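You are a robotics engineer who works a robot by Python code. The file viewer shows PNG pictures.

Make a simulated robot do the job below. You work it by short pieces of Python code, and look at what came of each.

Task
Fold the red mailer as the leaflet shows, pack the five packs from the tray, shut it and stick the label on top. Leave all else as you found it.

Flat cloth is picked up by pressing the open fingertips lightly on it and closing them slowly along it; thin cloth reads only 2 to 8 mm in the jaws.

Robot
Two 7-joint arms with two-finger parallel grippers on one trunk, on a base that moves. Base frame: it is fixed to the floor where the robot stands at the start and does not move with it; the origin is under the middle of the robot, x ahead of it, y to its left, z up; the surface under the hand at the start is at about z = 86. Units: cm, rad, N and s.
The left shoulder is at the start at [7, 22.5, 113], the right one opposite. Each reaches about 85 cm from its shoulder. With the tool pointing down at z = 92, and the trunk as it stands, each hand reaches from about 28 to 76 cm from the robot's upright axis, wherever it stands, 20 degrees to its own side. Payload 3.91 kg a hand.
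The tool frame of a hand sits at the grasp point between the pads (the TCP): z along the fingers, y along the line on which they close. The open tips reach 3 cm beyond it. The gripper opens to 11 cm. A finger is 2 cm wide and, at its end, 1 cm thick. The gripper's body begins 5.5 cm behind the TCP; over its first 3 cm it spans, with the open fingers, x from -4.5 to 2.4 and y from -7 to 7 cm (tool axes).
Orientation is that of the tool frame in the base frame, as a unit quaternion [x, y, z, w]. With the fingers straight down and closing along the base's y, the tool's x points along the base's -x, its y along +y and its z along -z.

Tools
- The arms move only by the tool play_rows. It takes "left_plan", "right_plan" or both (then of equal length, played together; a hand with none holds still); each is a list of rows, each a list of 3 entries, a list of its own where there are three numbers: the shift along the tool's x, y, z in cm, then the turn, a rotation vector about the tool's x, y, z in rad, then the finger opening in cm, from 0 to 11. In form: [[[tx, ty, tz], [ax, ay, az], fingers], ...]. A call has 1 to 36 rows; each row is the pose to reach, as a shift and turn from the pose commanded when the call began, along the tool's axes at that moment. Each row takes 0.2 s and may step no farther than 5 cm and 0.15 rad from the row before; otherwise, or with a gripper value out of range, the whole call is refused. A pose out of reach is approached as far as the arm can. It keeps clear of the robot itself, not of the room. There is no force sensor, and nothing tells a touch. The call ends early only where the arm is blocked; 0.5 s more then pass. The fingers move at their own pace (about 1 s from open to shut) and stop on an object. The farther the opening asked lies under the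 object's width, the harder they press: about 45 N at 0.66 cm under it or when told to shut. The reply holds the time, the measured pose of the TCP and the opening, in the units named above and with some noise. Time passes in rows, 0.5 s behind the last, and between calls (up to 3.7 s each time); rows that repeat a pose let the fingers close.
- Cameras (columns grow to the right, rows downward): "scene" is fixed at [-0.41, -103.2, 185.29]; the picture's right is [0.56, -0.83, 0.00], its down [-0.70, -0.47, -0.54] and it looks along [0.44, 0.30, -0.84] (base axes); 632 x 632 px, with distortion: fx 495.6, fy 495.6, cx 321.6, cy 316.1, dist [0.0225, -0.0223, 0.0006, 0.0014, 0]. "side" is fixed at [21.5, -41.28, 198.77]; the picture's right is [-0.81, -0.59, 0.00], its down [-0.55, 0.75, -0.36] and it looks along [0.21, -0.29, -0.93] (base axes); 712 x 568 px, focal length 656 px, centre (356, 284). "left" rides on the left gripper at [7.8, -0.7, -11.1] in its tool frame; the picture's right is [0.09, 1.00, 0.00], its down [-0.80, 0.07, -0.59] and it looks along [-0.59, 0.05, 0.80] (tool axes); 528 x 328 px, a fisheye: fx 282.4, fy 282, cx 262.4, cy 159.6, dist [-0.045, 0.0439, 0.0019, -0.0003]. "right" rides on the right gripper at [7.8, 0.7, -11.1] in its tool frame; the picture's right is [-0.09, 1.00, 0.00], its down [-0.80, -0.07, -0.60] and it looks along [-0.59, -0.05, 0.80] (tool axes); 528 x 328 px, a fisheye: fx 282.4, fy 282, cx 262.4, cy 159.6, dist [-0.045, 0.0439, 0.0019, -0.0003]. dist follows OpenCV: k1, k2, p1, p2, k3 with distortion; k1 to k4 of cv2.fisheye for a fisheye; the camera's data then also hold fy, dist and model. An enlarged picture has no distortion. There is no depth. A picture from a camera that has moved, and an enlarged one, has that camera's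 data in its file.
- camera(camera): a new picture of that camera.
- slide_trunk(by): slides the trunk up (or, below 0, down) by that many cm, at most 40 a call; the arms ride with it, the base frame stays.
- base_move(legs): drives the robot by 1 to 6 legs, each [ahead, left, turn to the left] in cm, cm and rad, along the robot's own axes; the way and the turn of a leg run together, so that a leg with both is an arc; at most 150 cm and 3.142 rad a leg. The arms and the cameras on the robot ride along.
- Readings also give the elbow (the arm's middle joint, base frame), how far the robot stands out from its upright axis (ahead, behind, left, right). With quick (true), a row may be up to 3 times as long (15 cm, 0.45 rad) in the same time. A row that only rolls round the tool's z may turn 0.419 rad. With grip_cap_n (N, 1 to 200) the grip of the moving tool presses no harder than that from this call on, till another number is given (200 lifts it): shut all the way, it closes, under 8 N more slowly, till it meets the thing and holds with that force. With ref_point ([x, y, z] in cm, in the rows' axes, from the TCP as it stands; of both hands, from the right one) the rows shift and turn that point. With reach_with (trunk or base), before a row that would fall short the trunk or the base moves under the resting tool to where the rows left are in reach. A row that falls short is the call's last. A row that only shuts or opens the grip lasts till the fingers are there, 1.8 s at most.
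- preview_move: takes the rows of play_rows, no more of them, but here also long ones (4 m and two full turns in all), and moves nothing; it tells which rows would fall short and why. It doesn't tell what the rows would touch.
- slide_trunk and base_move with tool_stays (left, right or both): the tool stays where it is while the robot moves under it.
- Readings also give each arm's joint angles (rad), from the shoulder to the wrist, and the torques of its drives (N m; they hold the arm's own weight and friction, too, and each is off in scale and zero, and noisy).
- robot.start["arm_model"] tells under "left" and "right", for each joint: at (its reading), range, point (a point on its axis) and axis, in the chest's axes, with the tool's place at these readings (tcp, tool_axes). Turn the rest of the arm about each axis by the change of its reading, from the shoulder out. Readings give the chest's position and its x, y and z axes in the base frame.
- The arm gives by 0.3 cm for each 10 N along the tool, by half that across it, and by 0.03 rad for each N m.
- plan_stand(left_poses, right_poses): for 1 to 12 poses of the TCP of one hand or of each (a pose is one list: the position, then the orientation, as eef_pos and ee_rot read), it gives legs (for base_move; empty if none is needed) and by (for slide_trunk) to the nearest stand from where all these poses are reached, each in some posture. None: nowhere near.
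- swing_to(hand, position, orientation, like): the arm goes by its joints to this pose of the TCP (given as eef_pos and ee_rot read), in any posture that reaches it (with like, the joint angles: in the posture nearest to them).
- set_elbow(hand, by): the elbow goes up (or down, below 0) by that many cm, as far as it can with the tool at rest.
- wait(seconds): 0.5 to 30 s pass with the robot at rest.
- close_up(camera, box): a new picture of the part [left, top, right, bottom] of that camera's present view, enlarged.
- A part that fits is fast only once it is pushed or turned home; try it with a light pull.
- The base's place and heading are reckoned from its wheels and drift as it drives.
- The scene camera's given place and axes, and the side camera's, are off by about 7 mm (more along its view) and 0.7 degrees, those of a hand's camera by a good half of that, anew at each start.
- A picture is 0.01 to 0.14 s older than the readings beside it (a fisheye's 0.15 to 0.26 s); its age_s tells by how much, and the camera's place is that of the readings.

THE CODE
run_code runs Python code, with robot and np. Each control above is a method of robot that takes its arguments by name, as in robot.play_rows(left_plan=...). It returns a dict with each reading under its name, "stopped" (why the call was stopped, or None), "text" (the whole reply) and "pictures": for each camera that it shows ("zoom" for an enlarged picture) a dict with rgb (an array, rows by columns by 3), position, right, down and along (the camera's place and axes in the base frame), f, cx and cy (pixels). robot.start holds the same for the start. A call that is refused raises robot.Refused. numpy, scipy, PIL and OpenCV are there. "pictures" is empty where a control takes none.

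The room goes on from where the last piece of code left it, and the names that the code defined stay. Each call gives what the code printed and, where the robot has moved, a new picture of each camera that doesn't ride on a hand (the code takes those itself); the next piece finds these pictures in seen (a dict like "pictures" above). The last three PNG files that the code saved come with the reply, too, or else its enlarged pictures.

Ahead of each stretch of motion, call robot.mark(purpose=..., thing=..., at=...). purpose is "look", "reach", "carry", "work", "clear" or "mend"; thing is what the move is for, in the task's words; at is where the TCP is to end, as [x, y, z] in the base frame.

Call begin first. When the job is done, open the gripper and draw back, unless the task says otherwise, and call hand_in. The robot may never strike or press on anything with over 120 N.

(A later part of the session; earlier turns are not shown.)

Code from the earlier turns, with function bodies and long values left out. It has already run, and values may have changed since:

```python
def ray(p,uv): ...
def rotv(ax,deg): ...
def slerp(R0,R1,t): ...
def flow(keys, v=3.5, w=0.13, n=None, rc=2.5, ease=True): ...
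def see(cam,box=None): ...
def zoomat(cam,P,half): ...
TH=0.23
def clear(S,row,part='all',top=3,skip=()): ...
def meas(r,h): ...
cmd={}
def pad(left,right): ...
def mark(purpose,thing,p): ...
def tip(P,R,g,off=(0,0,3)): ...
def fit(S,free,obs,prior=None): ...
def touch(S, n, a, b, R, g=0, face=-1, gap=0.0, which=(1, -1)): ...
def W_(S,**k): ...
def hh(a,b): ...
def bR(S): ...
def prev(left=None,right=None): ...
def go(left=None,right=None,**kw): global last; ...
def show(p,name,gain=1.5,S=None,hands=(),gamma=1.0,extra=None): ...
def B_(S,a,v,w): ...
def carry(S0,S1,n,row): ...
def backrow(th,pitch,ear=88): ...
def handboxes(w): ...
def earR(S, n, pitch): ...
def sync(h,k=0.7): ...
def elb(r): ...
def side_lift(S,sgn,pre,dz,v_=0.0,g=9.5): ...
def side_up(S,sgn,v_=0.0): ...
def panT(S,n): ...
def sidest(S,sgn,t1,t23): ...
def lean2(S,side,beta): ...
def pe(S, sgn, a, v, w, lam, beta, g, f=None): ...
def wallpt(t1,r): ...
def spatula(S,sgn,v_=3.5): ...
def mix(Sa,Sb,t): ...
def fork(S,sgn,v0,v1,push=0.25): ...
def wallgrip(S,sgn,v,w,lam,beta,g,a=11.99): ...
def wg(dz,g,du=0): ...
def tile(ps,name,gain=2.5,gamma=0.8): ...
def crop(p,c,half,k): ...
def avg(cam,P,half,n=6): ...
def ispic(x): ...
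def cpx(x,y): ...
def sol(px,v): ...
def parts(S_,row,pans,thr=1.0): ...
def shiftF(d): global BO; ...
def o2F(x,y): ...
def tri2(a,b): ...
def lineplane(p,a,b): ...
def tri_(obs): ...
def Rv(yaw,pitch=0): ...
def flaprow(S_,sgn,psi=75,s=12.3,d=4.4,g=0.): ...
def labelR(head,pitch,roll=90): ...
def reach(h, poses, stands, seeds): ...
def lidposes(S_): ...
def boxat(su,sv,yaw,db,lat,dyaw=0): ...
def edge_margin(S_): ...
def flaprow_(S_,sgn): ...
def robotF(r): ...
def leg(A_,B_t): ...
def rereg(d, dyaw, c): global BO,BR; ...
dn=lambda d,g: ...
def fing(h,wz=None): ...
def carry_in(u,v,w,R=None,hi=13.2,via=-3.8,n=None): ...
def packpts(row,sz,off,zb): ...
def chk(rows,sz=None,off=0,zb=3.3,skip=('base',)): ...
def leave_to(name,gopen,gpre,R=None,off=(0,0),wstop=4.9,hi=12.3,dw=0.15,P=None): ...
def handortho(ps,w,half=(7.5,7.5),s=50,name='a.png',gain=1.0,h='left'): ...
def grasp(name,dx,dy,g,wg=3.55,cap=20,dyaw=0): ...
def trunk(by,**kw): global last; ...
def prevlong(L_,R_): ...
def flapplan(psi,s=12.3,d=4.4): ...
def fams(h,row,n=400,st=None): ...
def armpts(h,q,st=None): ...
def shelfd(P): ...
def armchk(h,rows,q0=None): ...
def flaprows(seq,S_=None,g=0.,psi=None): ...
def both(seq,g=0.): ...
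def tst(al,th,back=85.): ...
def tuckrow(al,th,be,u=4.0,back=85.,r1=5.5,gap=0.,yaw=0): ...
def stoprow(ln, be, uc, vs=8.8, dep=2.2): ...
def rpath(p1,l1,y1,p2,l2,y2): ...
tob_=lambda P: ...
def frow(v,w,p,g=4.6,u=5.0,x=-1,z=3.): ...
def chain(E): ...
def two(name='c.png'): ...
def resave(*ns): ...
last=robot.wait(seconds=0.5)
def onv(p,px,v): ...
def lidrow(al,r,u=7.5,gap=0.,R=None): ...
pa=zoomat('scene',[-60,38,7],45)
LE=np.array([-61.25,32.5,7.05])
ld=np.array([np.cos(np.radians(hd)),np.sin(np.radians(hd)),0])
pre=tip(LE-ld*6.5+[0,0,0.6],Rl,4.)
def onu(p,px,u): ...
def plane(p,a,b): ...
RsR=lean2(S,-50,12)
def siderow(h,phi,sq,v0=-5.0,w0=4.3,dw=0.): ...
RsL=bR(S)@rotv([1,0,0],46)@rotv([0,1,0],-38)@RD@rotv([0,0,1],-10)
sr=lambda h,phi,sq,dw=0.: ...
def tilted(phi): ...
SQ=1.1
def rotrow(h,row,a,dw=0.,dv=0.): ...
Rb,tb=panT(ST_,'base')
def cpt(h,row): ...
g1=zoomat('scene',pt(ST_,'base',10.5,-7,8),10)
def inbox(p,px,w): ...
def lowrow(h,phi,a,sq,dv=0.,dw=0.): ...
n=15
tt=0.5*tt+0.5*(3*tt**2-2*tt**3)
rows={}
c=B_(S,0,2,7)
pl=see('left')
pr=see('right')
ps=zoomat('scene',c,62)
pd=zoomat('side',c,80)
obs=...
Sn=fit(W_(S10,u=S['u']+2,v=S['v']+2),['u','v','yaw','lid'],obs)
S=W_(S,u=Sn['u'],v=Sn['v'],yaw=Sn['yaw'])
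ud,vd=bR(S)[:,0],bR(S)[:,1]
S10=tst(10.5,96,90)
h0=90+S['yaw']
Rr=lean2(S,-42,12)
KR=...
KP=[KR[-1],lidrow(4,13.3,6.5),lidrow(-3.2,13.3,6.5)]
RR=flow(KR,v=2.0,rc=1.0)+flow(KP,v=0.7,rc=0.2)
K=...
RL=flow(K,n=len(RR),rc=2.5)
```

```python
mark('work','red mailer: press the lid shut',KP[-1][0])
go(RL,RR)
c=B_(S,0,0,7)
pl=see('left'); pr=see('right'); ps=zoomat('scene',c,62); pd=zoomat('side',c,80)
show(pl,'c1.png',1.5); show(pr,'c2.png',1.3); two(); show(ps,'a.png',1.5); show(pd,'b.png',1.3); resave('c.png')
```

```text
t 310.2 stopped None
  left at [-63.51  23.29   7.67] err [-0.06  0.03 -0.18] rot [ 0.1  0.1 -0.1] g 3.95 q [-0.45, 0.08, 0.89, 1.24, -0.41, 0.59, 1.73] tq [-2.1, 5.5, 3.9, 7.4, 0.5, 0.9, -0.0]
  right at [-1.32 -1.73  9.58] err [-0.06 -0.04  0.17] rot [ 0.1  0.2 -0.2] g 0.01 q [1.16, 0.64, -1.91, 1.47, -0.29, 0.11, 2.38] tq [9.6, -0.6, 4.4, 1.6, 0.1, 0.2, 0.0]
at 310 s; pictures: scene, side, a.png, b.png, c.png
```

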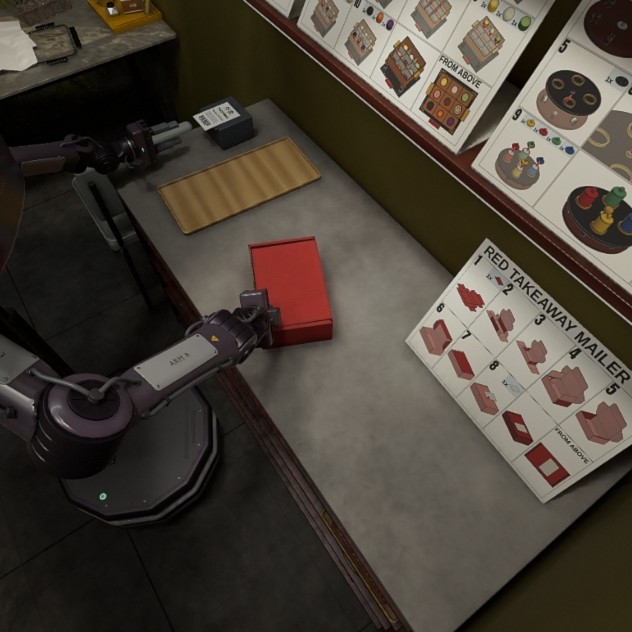

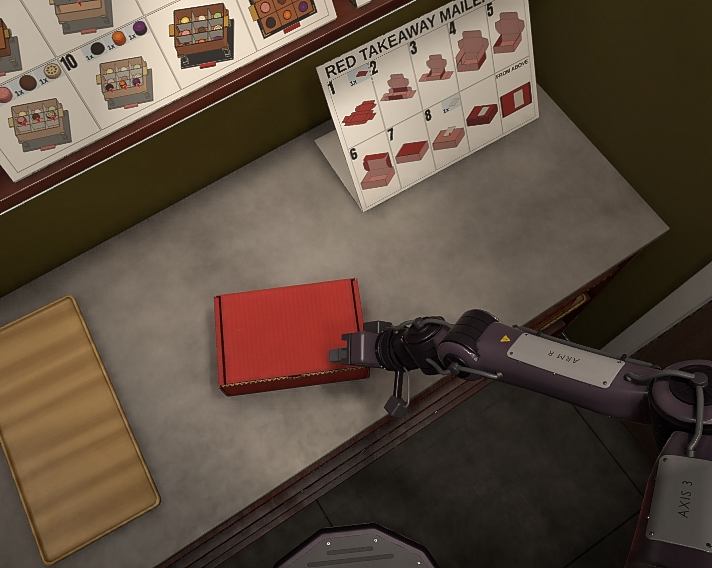

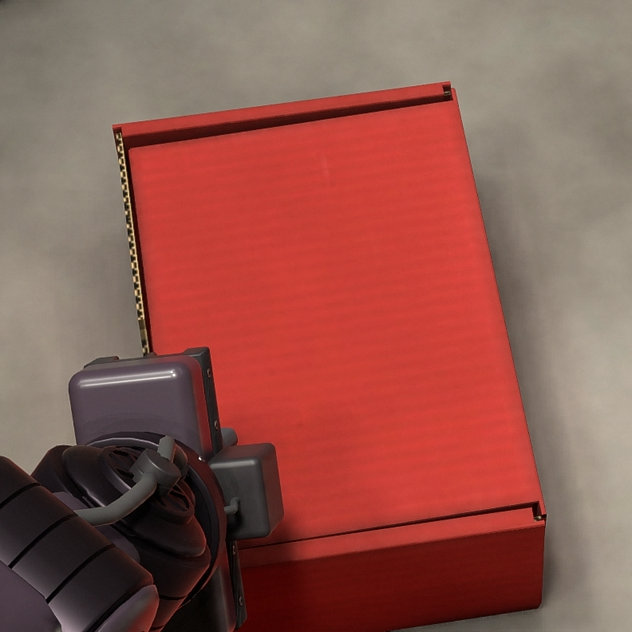

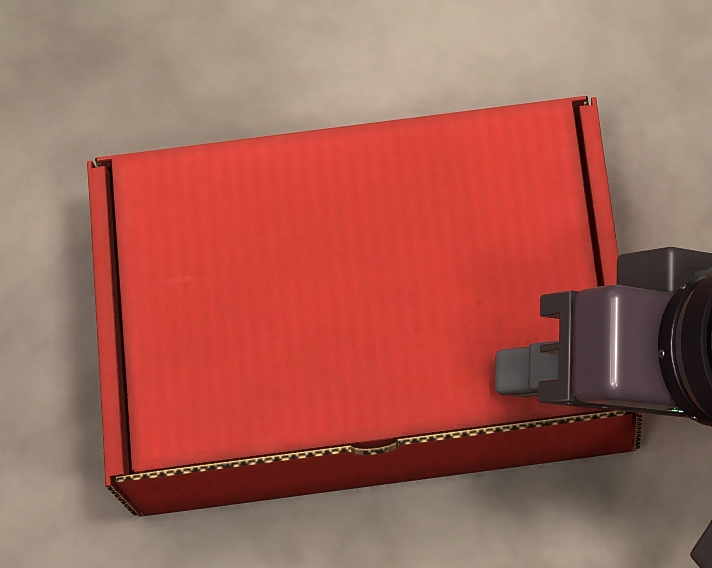

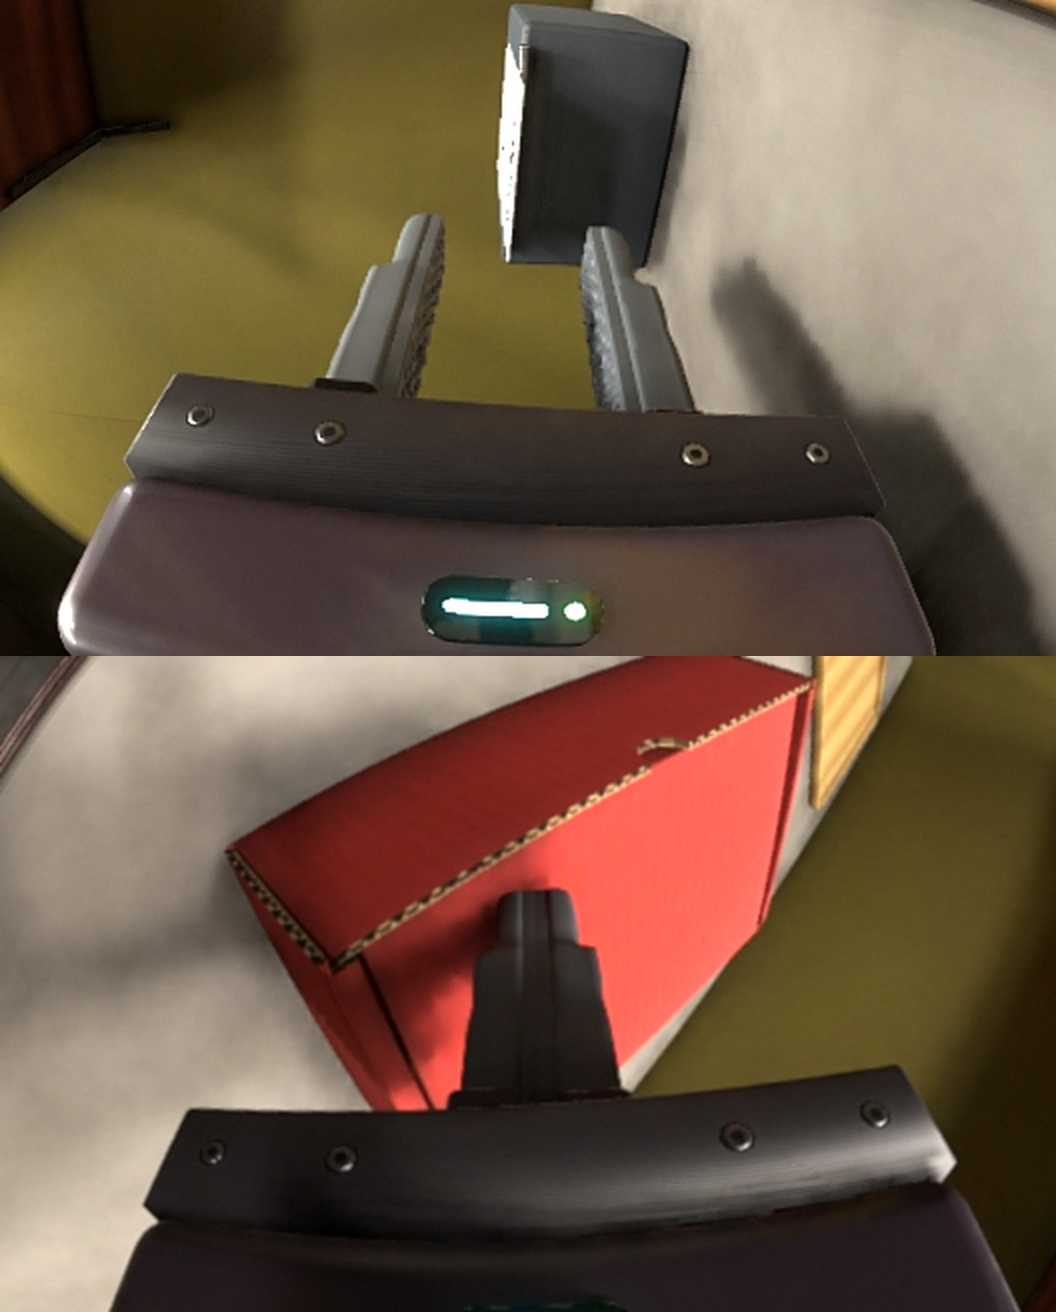

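```python
la=see('left',[225,0,295,70]); lb=see('left',[222,70,292,140]); sa=zoomat('scene',[-61,34,7],32)
tile([la,lb],'a.png',1.0,0.9); show(sa,'b.png',1.3)
print(np.round(la['position'],2))
```

```text
[-58.35  10.62   8.76]
at 310 s; pictures: a.png, b.png
```

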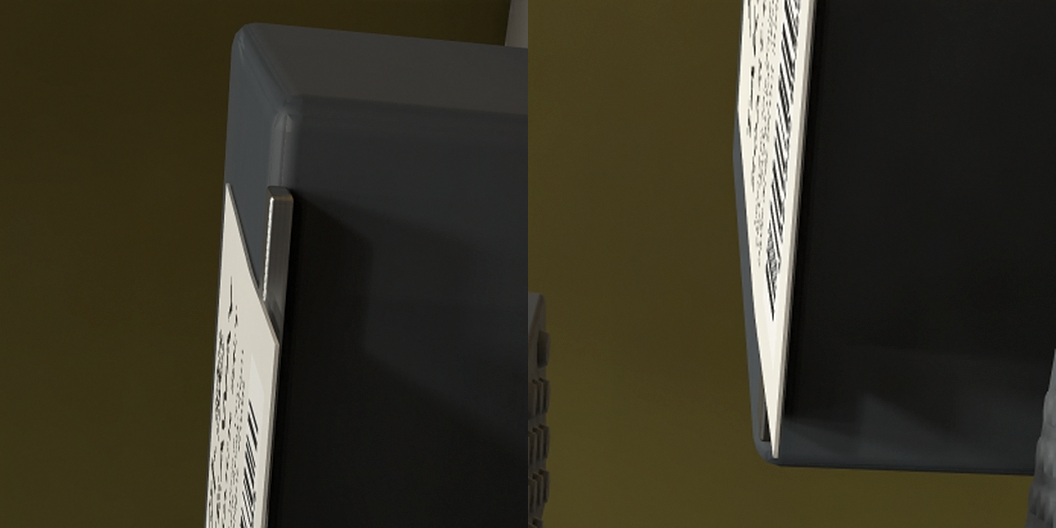

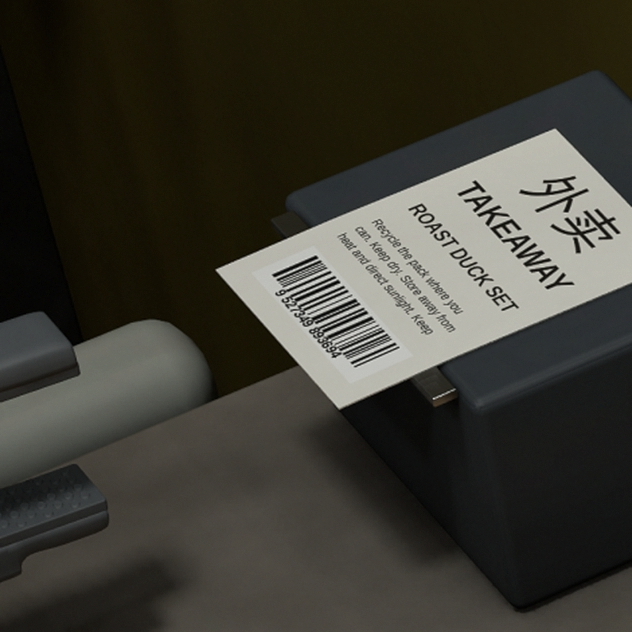

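```python
FR,r1=tri_([(la,(277,344)),(sa,(339,409))]); FL,r2=tri_([(lb,(775-528,458)),(sa,(215,270))]); BLc,r3=tri_([(lb,(737-528,110)),(sa,(556,129))])
print(FR,r1,FL,r2,BLc,r3,np.linalg.norm(FR-FL))
BRc,r4=tri_([(la,(226,183)),(pa,(486,317))]); print(BRc,r4)
print('blade',tri_([(la,(272,190)),(sa,(434,399))]))
sb=zoomat('scene',[-62,29,7],32); show(sb,'a.png',1.6,hands=('left',))
m=meas(last,'left'); print(np.round(m[0]+3*m[1][:,2],2))
```

```text
[-57.82  31.76   6.96] [0.15, 0.15] [-65.18  33.54   6.99] [0.14, 0.14] [-62.48  44.69   7.08] [0.22, 0.22] 7.572245373731631
[-55.11  42.89   7.08] [0.17, 0.17]
blade (array([-56.05,  33.83,   6.97]), [0.13, 0.13])
[-62.81  26.2    7.47]
at 310 s; pictures: a.png
```

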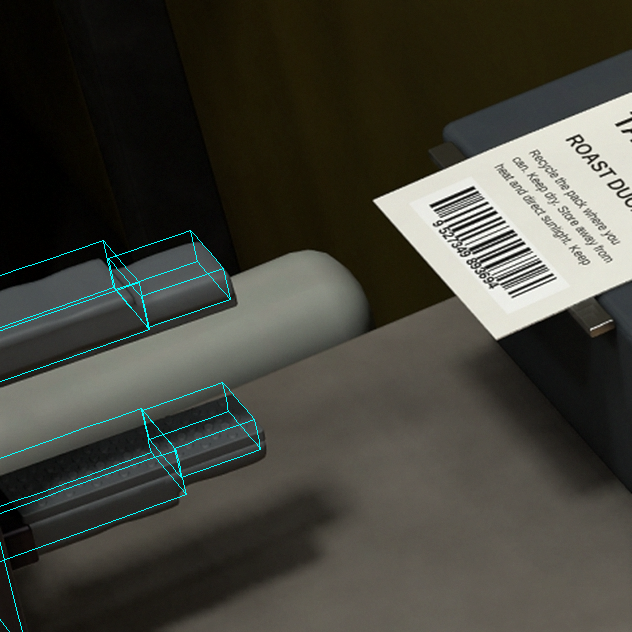

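```python
LE=np.array([-61.47,32.6,6.97]); hd=76.4; ld=np.array([np.cos(np.radians(hd)),np.sin(np.radians(hd)),0]); lx=np.array([ld[1],-ld[0],0])
Rl=labelR(hd,88.5,-90); DEP=1.65
g1_=tip(LE+ld*DEP+[0,0,0.22],Rl,2.0)
RL=flow([cmd['left'],tip(LE-ld*1.5+[0,0,0.25],Rl,3.0),g1_],v=1.4,rc=1.0); RL+=[(g1_[0],Rl,0.)]
wait_=touch(tst(0,92,90),'lid',10.0,15.2+4.0,Rr,0.,-1,5.5)
RR=flow([cmd['right'],(cmd['right'][0]+[0,0,2.5],Rr,0),wait_],n=len(RL)-1,rc=1.2)
print(len(RL)); prev(RL,RR); print([clear(S10,r_,top=1)[0] for r_ in RL[-2:]])
mark('reach','label',g1_[0])
go(RL,RR,grip_cap_n=20)
pl=see('left'); ps=zoomat('scene',c,62); sb=zoomat('scene',[-61,35,7],38)
show(pl,'c.png',1.3); show(ps,'a.png',1.5); show(sb,'b.png',1.4)
```

```text
8
8 rows: every row is in reach
[('table', 1.84), ('table', 1.84)]
t 313.3 stopped None
  left at [-62.11  31.43   7.29] err [-0.32  0.14  0.03] rot [ 0.4 -0.2 -0.5] g 0.0 q [-0.24, 0.26, 0.82, 0.96, -0.39, 0.65, 1.7] tq [0.4, 6.9, 2.1, 5.0, 0.0, 0.1, 0.0]
  right at [ 7.25  3.13 15.81] err [-0.12 -0.13  0.1 ] rot [-0.3  0.1 -0.2] g 0.01 q [1.3, 0.58, -1.86, 1.24, -0.45, 0.34, 2.39] tq [14.7, -0.6, 7.0, 0.1, 1.3, 0.4, 0.1]
at 313 s; pictures: scene, side, c.png, a.png, b.png
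```

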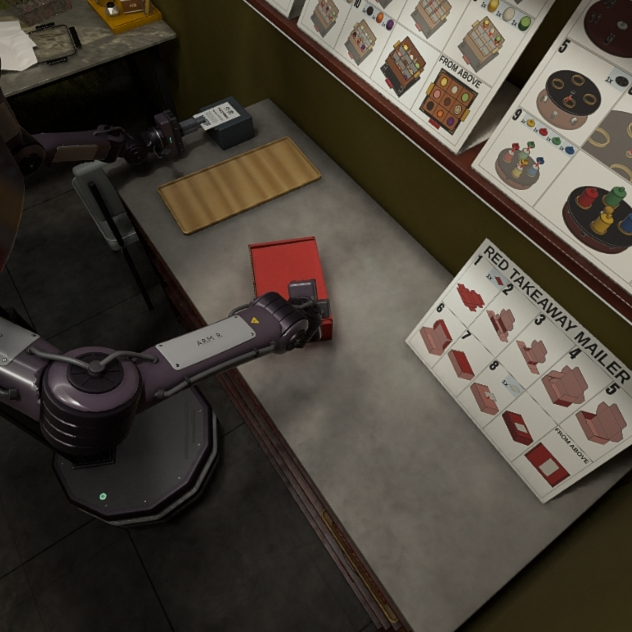

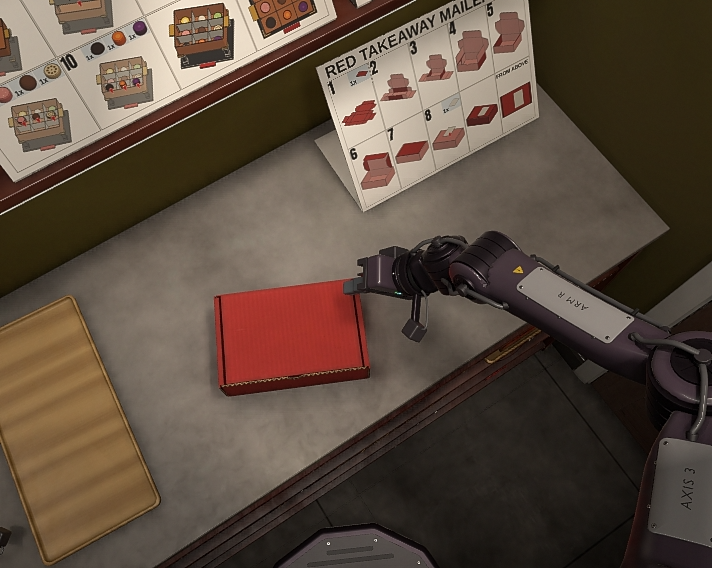

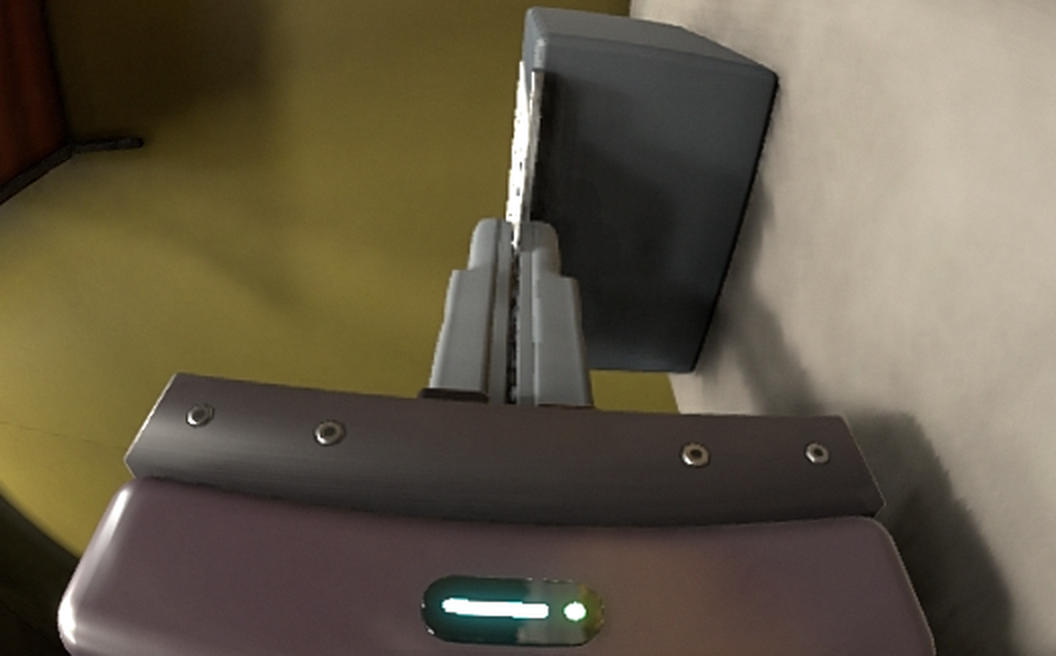

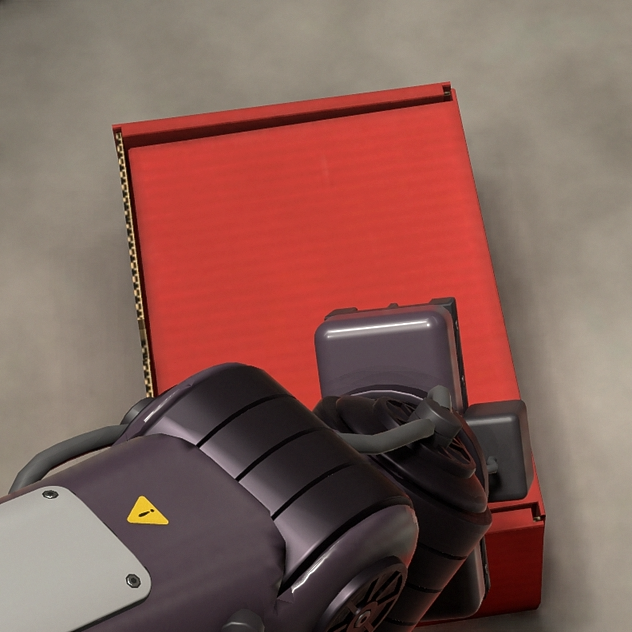

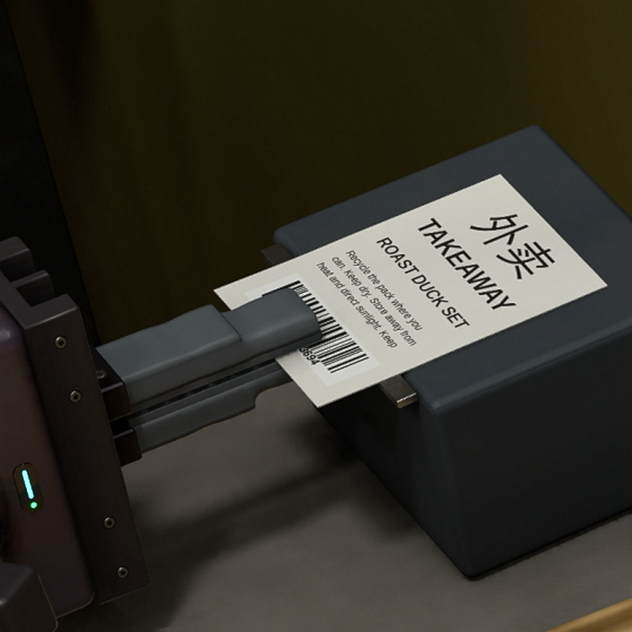

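```python
Pf=LE+ld*11.4
def peel(a,up=0.,back=0.):
    M=rotv(lx,-a); return (Pf+M@(g1_[0]-Pf)+[0,0,up]-ld*back,M@Rl,0.)
RL=[peel(2,0.05),peel(4.5,0.2),peel(6.5,0.8,0.2),peel(7.5,2.0,0.8),peel(7.5,3.5,1.8)]
print(np.round(RL[-1][1][:,2],2))
mark('carry','label: peel it off the dispenser',RL[-1][0])
go(RL)
pl=see('left'); sb=zoomat('scene',[-61,35,9],45)
show(pl,'c.png',1.3); show(sb,'b.png',1.4)
```

```text
[ 0.23  0.96 -0.16]
t 314.9 stopped None
  left at [-62.35  29.82  12.17] err [-0.17  0.14 -0.26] rot [-0.   0.1 -0.6] g 0.0 q [-0.39, 0.15, 0.91, 1.38, -0.43, 0.3, 1.8] tq [0.5, 7.6, 3.6, 7.7, 0.7, 1.1, -0.0]
  right at [ 7.42  3.26 15.79] err [ 0.04 -0.01  0.08] rot [-0.3  0.1 -0.2] g 0.01 q [1.3, 0.58, -1.86, 1.24, -0.45, 0.34, 2.39] tq [14.6, -0.4, 7.0, 0.2, 1.3, 0.3, 0.0]
at 315 s; pictures: scene, side, c.png, b.png
```

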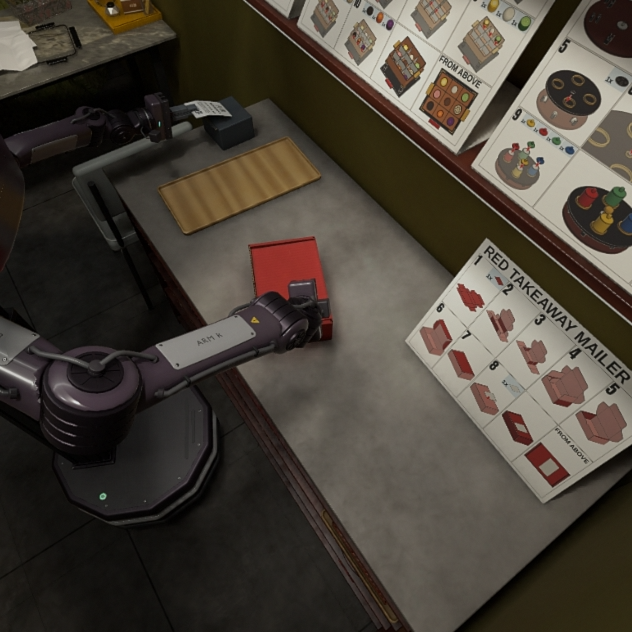

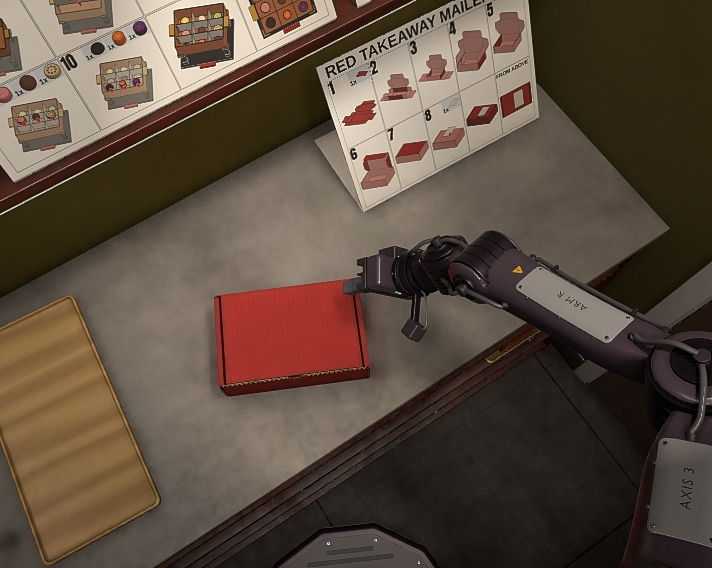

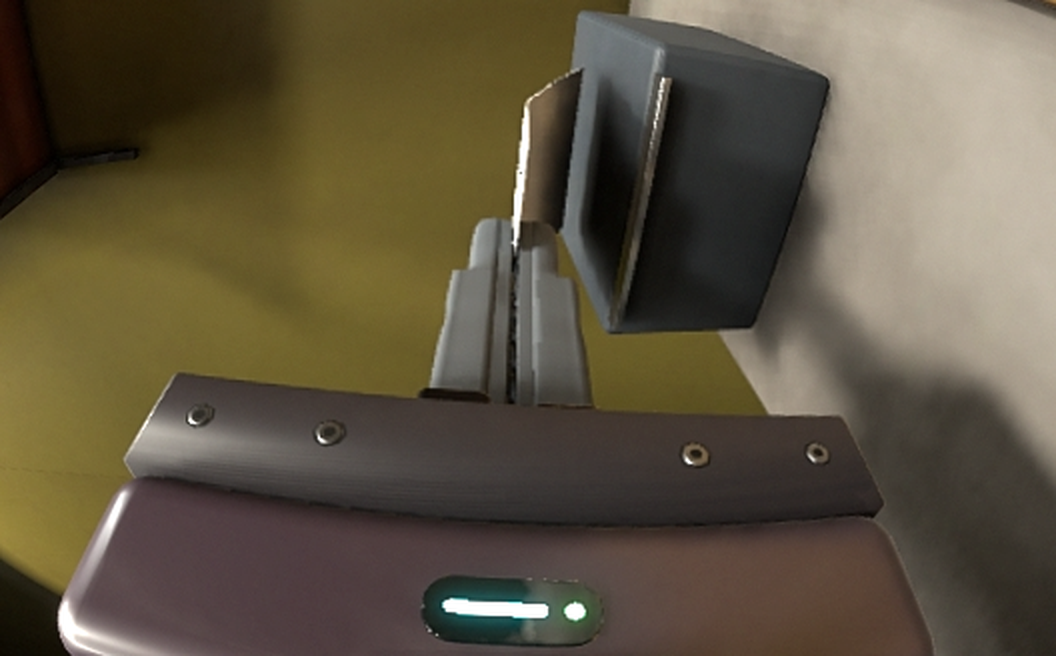

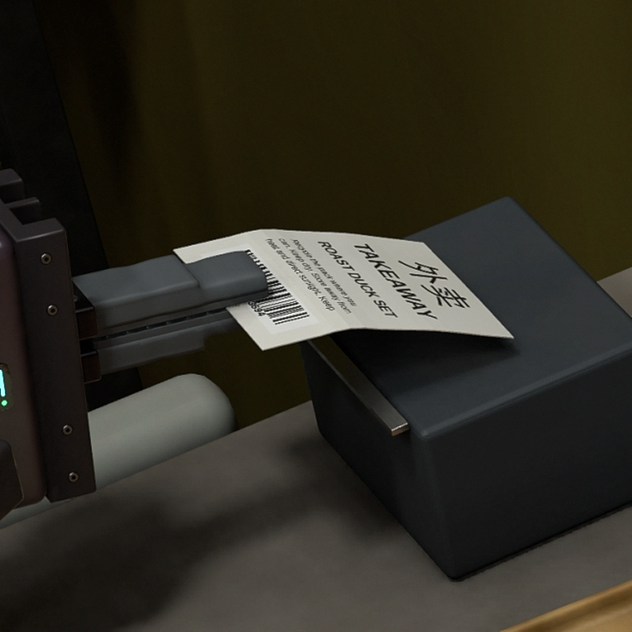

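```python
la=see('left',[240,15,320,95]); lb=see('left',[235,75,305,145]); sa=zoomat('scene',[-61,35,10],28)
tile([la,lb],'a.png',1.4,0.9); show(sa,'b.png',1.4)
```

```text
at 315 s; pictures: a.png, b.png
```

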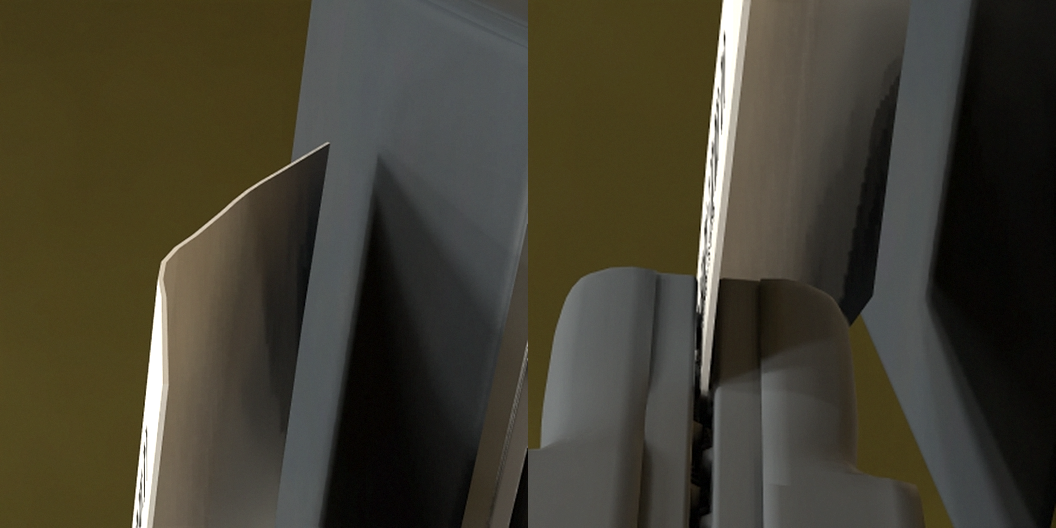

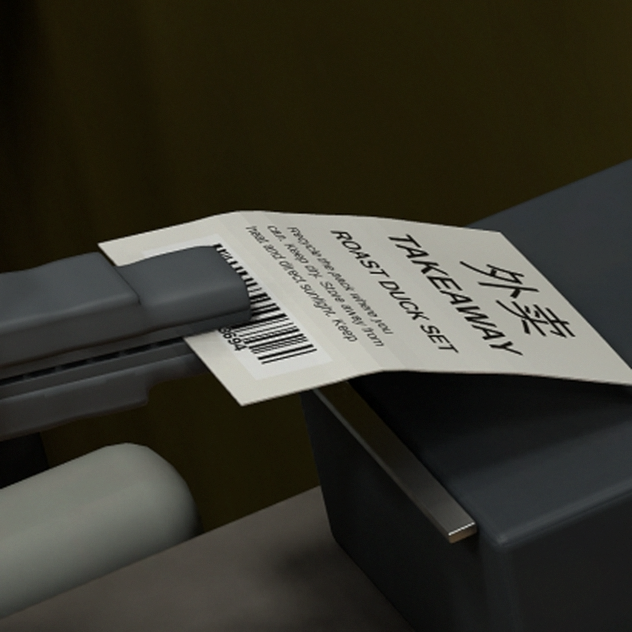

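```python
m=meas(last,'left'); tl=lambda P: np.round(m[1].T@(np.asarray(P)-m[0]),2)
for nm,o in [('near R',[(la,(165,385)),(sa,(242,404))]),('j1 R',[(la,(166,258)),(sa,(385,370))]),('j2 R',[(la,(248,191)),(sa,(510,375))]),('far R',[(la,(329,143)),(sb,(513,337))]),('far L',[(lb,(872-528,296)),(sa,(499,232))])]:
    P,r_=tri_(o); print(nm,P,r_,'tool',tl(P))
```

```text
near R [-58.13  30.06  11.99] [0.25, 0.25] tool [ 4.03 -0.02  1.28]
j1 R [-57.17  33.71  11.38] [0.24, 0.24] tool [ 4.07 -0.01  5.1 ]
j2 R [-56.4   36.84   9.86] [0.22, 0.22] tool [4.05 0.98 8.52]
far R [-55.62  40.34   7.98] [0.17, 0.17] tool [ 3.96  2.27 12.36]
far L [-63.    42.17   7.97] [0.19, 0.19] tool [-3.65  2.3  12.33]
at 315 s; pictures: none, as the robot has not moved
```

```python
Rp=labelR(h0,79,-90); NE=np.array([0.2,0,1.28])
def labrow(v,w,g=0.,u=2.0,R=None): return tip(B_(S,u,v,w),Rp if R is None else R,g,NE)
hovL=labrow(-4.75,13.2)
K=[cmd['left'],(cmd['left'][0]+[2.5,-3,3.5],cmd['left'][1],0.),(labrow(-6,16.2,u=-14)[0],slerp(cmd['left'][1],Rp,0.85),0.),labrow(-4.9,15.2,u=0.5),hovL]
RL=flow(K,v=3.2,rc=2.5); print(len(RL)); prev(RL); print(armchk('left',RL))
S0_=tst(-1.8,90,90)
print([ (clear(S0_,r_,top=1)[0],hh(r_,cmd['right'])) for r_ in RL[-8:]])
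print([np.round(tob_(r_[0]+r_[1]@[0.2,2.3,12.35]),1).tolist() for r_ in RL[-10:]])
```

```text
24
24 rows: every row is in reach
[(37.1, 0.48), (36.8, 0.43), (36.7, 0.39), (36.9, 0.36), (37.0, 0.33), (37.2, 0.3), (37.3, 0.29), (37.4, 0.28), (37.5, 0.3), (37.7, 0.3), (37.8, 0.31), (37.9, 0.32), (38.0, 0.34), (38.1, 0.35), (38.1, 0.35), (38.2, 0.37), (38.3, 0.36), (38.9, 0.35), (39.7, 0.34), (40.5, 0.33), (41.3, 0.32), (42.0, 0.3), (42.9, 0.29), (44.1, 0.27)]
[(('front', 7.32), 20.9), (('front', 6.94), 18.3), (('front', 6.69), 16.0), (('front', 6.45), 13.8), (('front', 6.22), 11.8), (('front', 5.98), 10.2), (('front', 5.46), 9.3), (('front', 4.69), 8.6)]
[[-21.5, 2.3, 11.9], [-18.4, 3.3, 11.9], [-15.3, 4.2, 11.9], [-12.3, 4.6, 11.7], [-9.5, 4.8, 11.5], [-6.6, 5.0, 11.3], [-3.9, 5.2, 11.1], [-1.4, 5.4, 10.9], [0.7, 5.6, 10.2], [2.0, 5.7, 8.8]]
at 315 s; pictures: scene, side
```

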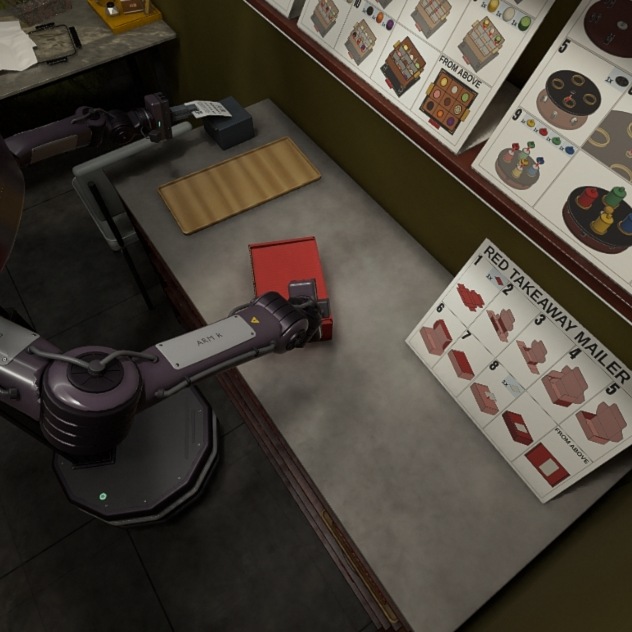

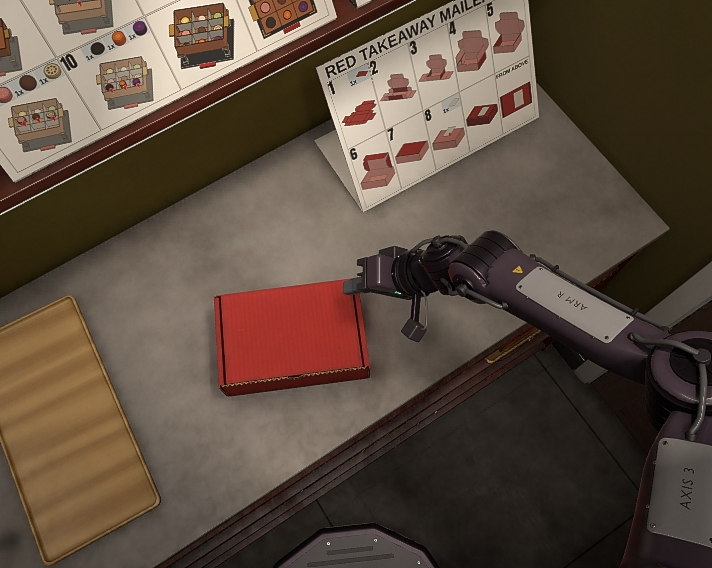

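```python
hovL=labrow(-4.75,13.8); K[-1]=hovL; RL=flow(K,v=3.2,rc=2.5)
mark('carry','label: to the top of the mailer',hovL[0])
go(RL)
pl=see('left'); pr=see('right'); ps=zoomat('scene',c,62); pd=zoomat('side',c,80)
show(pl,'c1.png',1.2); show(pr,'c2.png',1.2); two(); show(ps,'a.png',1.3); show(pd,'b.png',1.1); resave('c.png')
```

```text
t 320.1 stopped None
  left at [-6.34  2.29 13.98] err [ 0.06 -0.27 -0.06] rot [ 0.3  0.  -0.2] g 0.0 q [-0.28, -0.14, -0.53, 1.54, 0.54, 0.13, 1.45] tq [4.3, -4.4, -2.3, 8.9, -0.4, 0.9, -0.0]
  right at [ 7.53  2.98 15.68] err [ 0.15 -0.29 -0.03] rot [-0.   0.1 -0.3] g 0.01 q [1.3, 0.58, -1.86, 1.25, -0.45, 0.34, 2.39] tq [15.2, -0.0, 7.1, 0.6, 1.3, 0.3, 0.1]
at 320 s; pictures: scene, side, a.png, b.png, c.png
```

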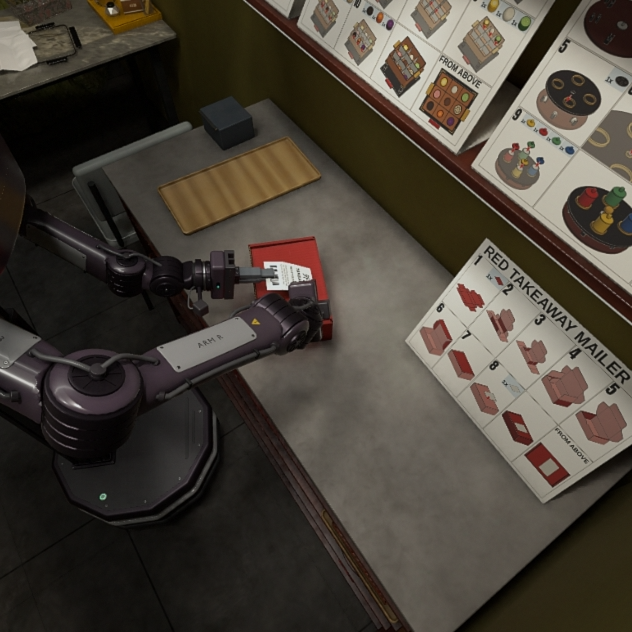

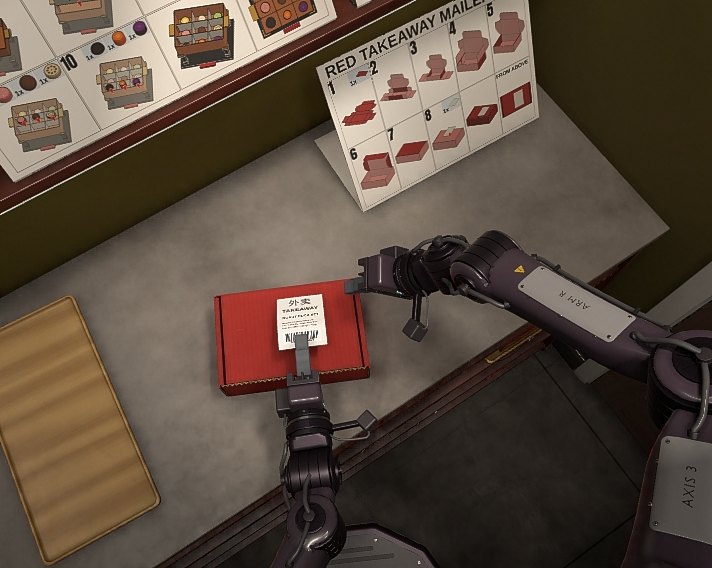

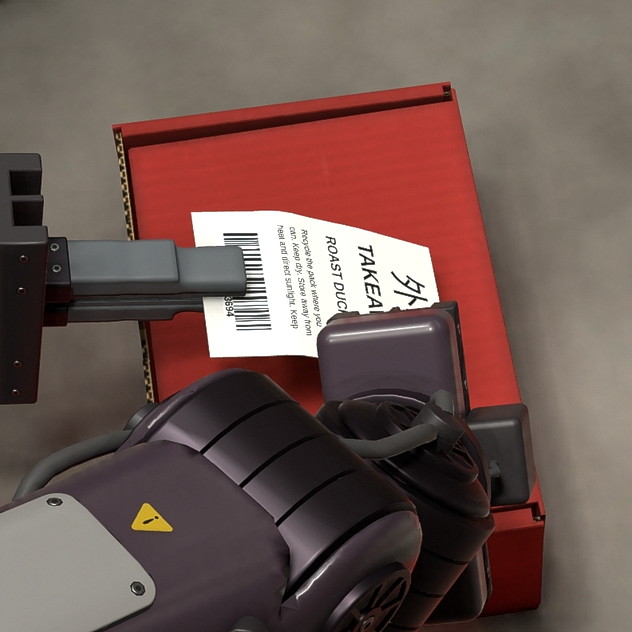

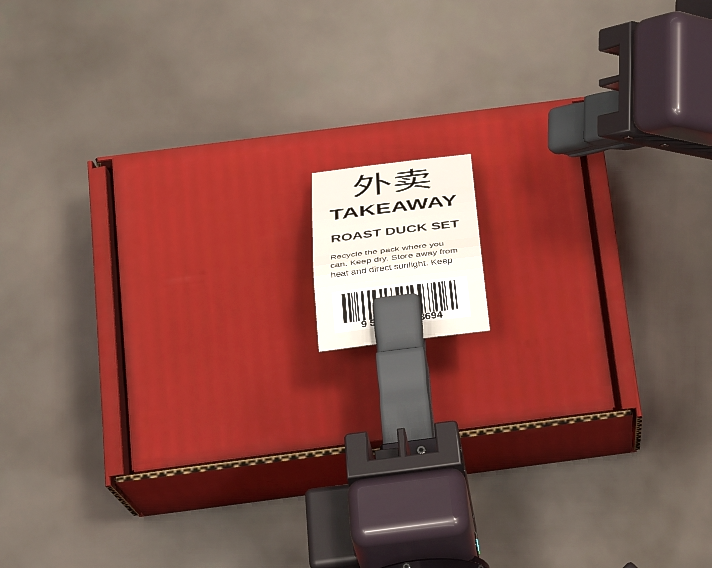

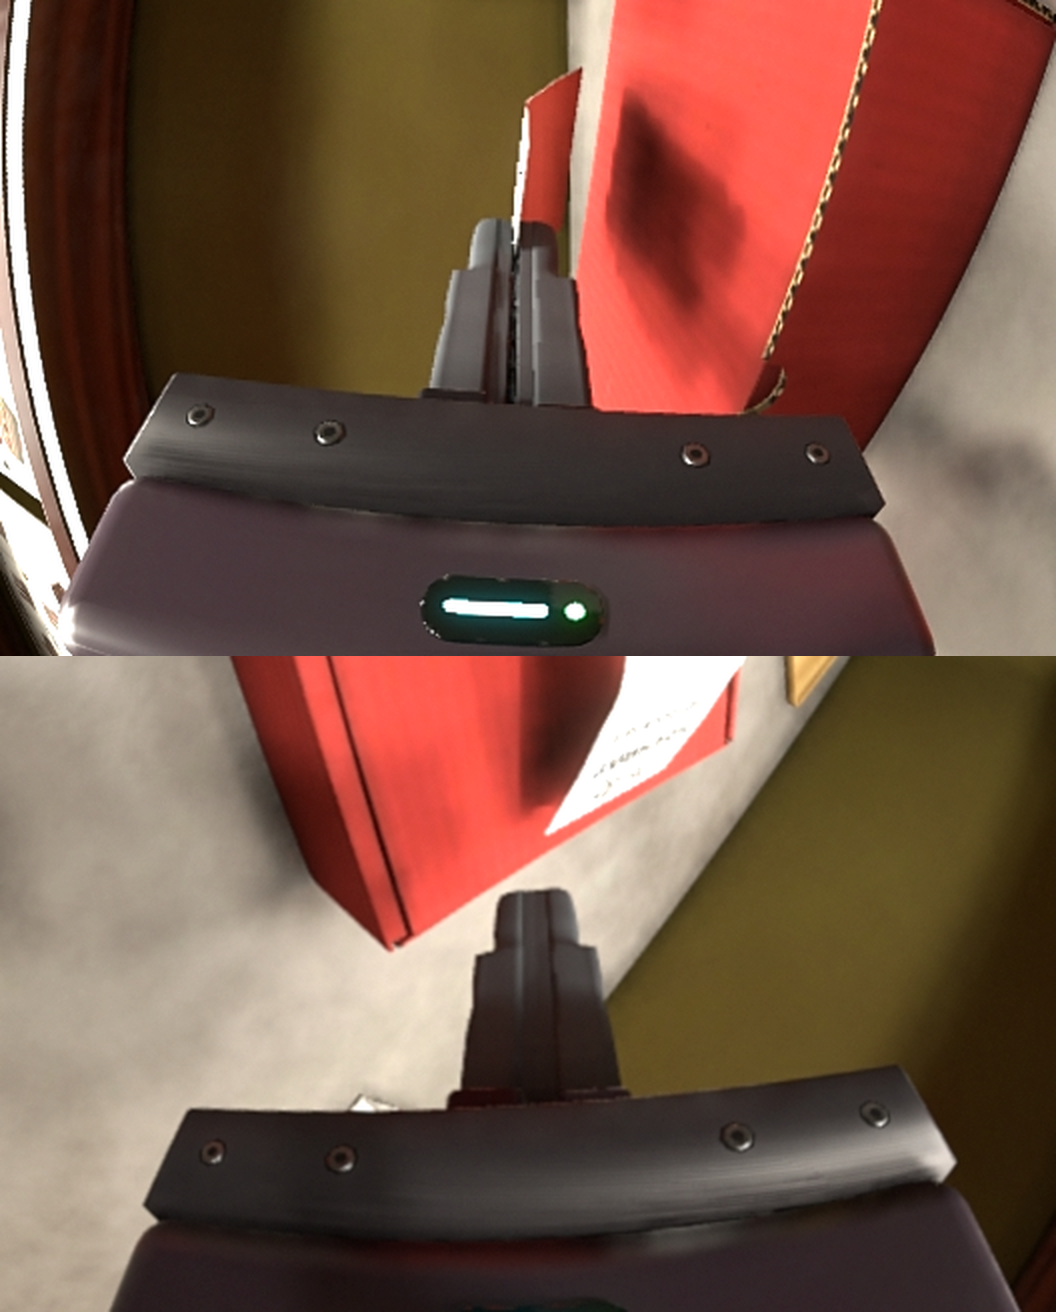

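```python
for nm,o in [('near L',[(ps,(191,212)),(pd,(319,351))]),('near R',[(ps,(209,357)),(pd,(490,331))]),('far L',[(ps,(429,247)),(pd,(312,173))]),('far R',[(pr,(546/2,(833-656)/2)),(pd,(471,154))]),
 ('lid FL',[(ps,(130,150)),(pd,(132,471))]),('lid BL',[(ps,(454,100)),(pd,(113,160))]),('wall FL',[(ps,(113,126)),(pd,(106,486))]),('wall BR',[(ps,(545,516)),(pd,(596,98))])]:
    P,r_=tri_(o); print(nm,np.round(tob_(P),2),r_)
m=meas(last,'left'); print('model near',np.round(tob_(m[0]+m[1]@NE),2))
print('left cam wall top',[np.round(onv(pl,(x/2,y/2),-8.0),2).tolist() for x,y in [(873,10),(820,220),(768,355)]])
```

```text
near L [-1.5  -4.94 13.66] [0.0, 0.0]
near R [ 6.08 -5.03 13.63] [0.0, 0.0]
far L [-1.5   5.21  8.97] [0.02, 0.02]
far R [6.1  4.76 9.82] [0.06, 0.06]
lid FL [-11.27  -7.45   6.57] [0.0, 0.0]
lid BL [-11.19   7.88   7.19] [0.06, 0.06]
wall FL [-12.41  -8.1    7.06] [0.02, 0.02]
wall BR [12.43  7.85  7.66] [0.14, 0.14]
model near [ 2.22 -4.92 13.74]
left cam wall top [[10.3, -8.0, 7.47], [5.3, -8.0, 7.31], [1.26, -8.0, 7.35]]
at 320 s; pictures: none, as the robot has not moved
```

```python
Rq=lean2(S,-28,0)
SLID=tst(-2.2,90,90)
def prow(v,gap,u=2.0,R=None): return touch(SLID,'lid',u,15.2+7.95-v,Rq if R is None else R,0.,-1,gap)
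KL=[cmd['left'],labrow(-4.4,12.0,u=1.72),labrow(-5.05,10.5,u=1.72),labrow(-5.35,8.95,u=1.72)]
RL=flow(KL,n=7,rc=0.3)
RR=flow([cmd['right'],prow(3.9,4.5,4.5),prow(3.9,1.6,2.4)],n=7,rc=1.2)+[prow(3.9,g_,2.4) for g_ in (0.7,0.0,-0.5)]
prev(RL,RR); print(armchk('right',RR),armchk('left',RL)); print([hh(a,b) for a,b in zip(*pad(RL,RR))]); print(clear(SLID,RL[-1]))
print(np.round(tob_(RR[-2][0]+RR[-2][1]@[0,-1,3]),2),np.round(tob_(RR[-2][0]+RR[-2][1]@[0,1,3]),2))
```

```text
10 rows: every row is in reach
[(25.6, 0.62), (24.1, 0.64), (21.9, 0.64), (19.7, 0.65), (17.9, 0.55), (18.0, 0.5), (18.2, 0.44), (18.7, 0.41), (19.0, 0.39), (19.3, 0.37)] [(43.9, 0.27), (44.3, 0.27), (44.7, 0.27), (45.4, 0.28), (46.0, 0.29), (46.6, 0.29), (47.1, 0.28)]
[7.9, 7.1, 6.4, 6.2, 6.1, 6.2, 6.3, 6.3, 6.3, 6.3]
[('lid', 0.81), ('front', 0.81), ('tuck', 1.23)]
[3.28 3.88 7.12] [1.52 3.88 8.05]
at 320 s; pictures: scene, side
```

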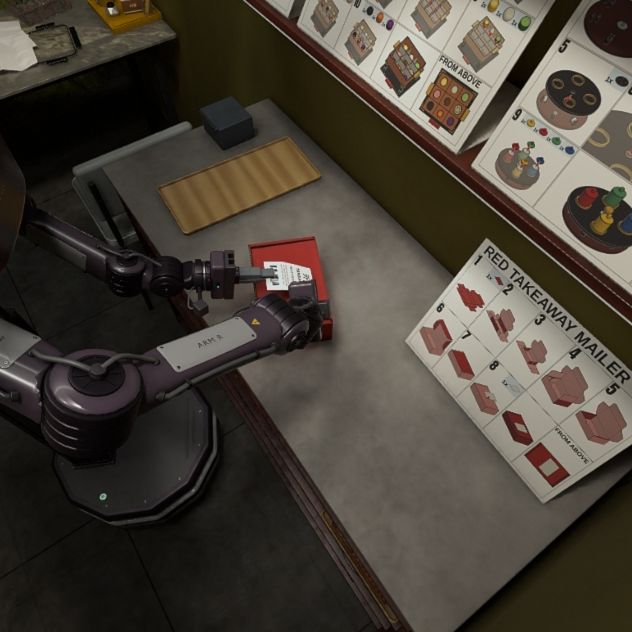

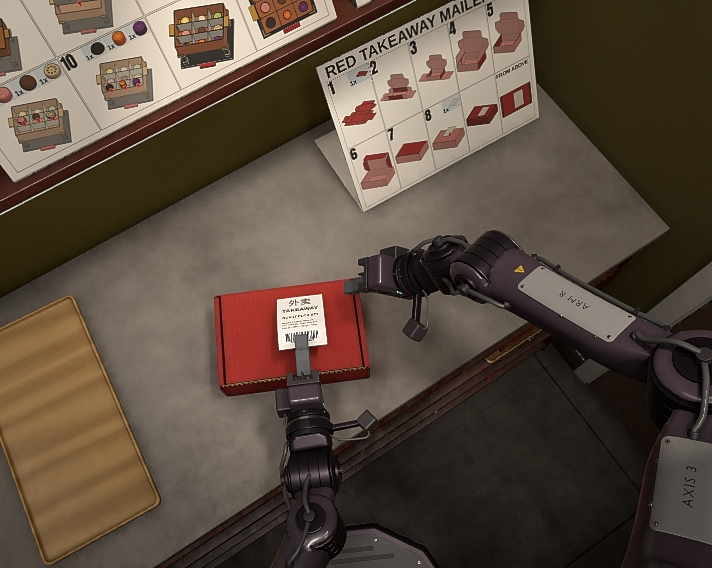

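```python
RR=flow([cmd['right'],prow(3.9,4.5,3.8),prow(3.9,1.4,1.2)],n=7,rc=1.2)
mark('carry','label: lay it on the lid',RL[-1][0])
go(RL,RR)
pl=see('left'); pr=see('right'); ps=zoomat('scene',c,62); pd=zoomat('side',c,80)
show(pl,'c1.png',1.2); show(pr,'c2.png',1.0); two(); show(ps,'a.png',1.3); show(pd,'b.png',1.1); resave('c.png')
```

```text
t 321.9 stopped None
  left at [-7.28  2.11  9.06] err [-0.28 -0.16 -0.13] rot [ 0.3  0.  -0.2] g 0.0 q [-0.23, -0.12, -0.55, 1.36, 0.58, 0.23, 1.57] tq [5.1, -5.2, -2.2, 8.8, -0.0, 0.9, -0.0]
  right at [ 0.33  9.71 11.61] err [-0.16  0.1  -0.02] rot [ 0.   0.2 -0.3] g 0.01 q [1.33, 0.03, -2.03, 0.71, -0.69, 0.51, 2.46] tq [15.9, -1.1, 4.8, -1.3, 0.8, 0.2, 0.0]
at 322 s; pictures: scene, side, a.png, b.png, c.png
```

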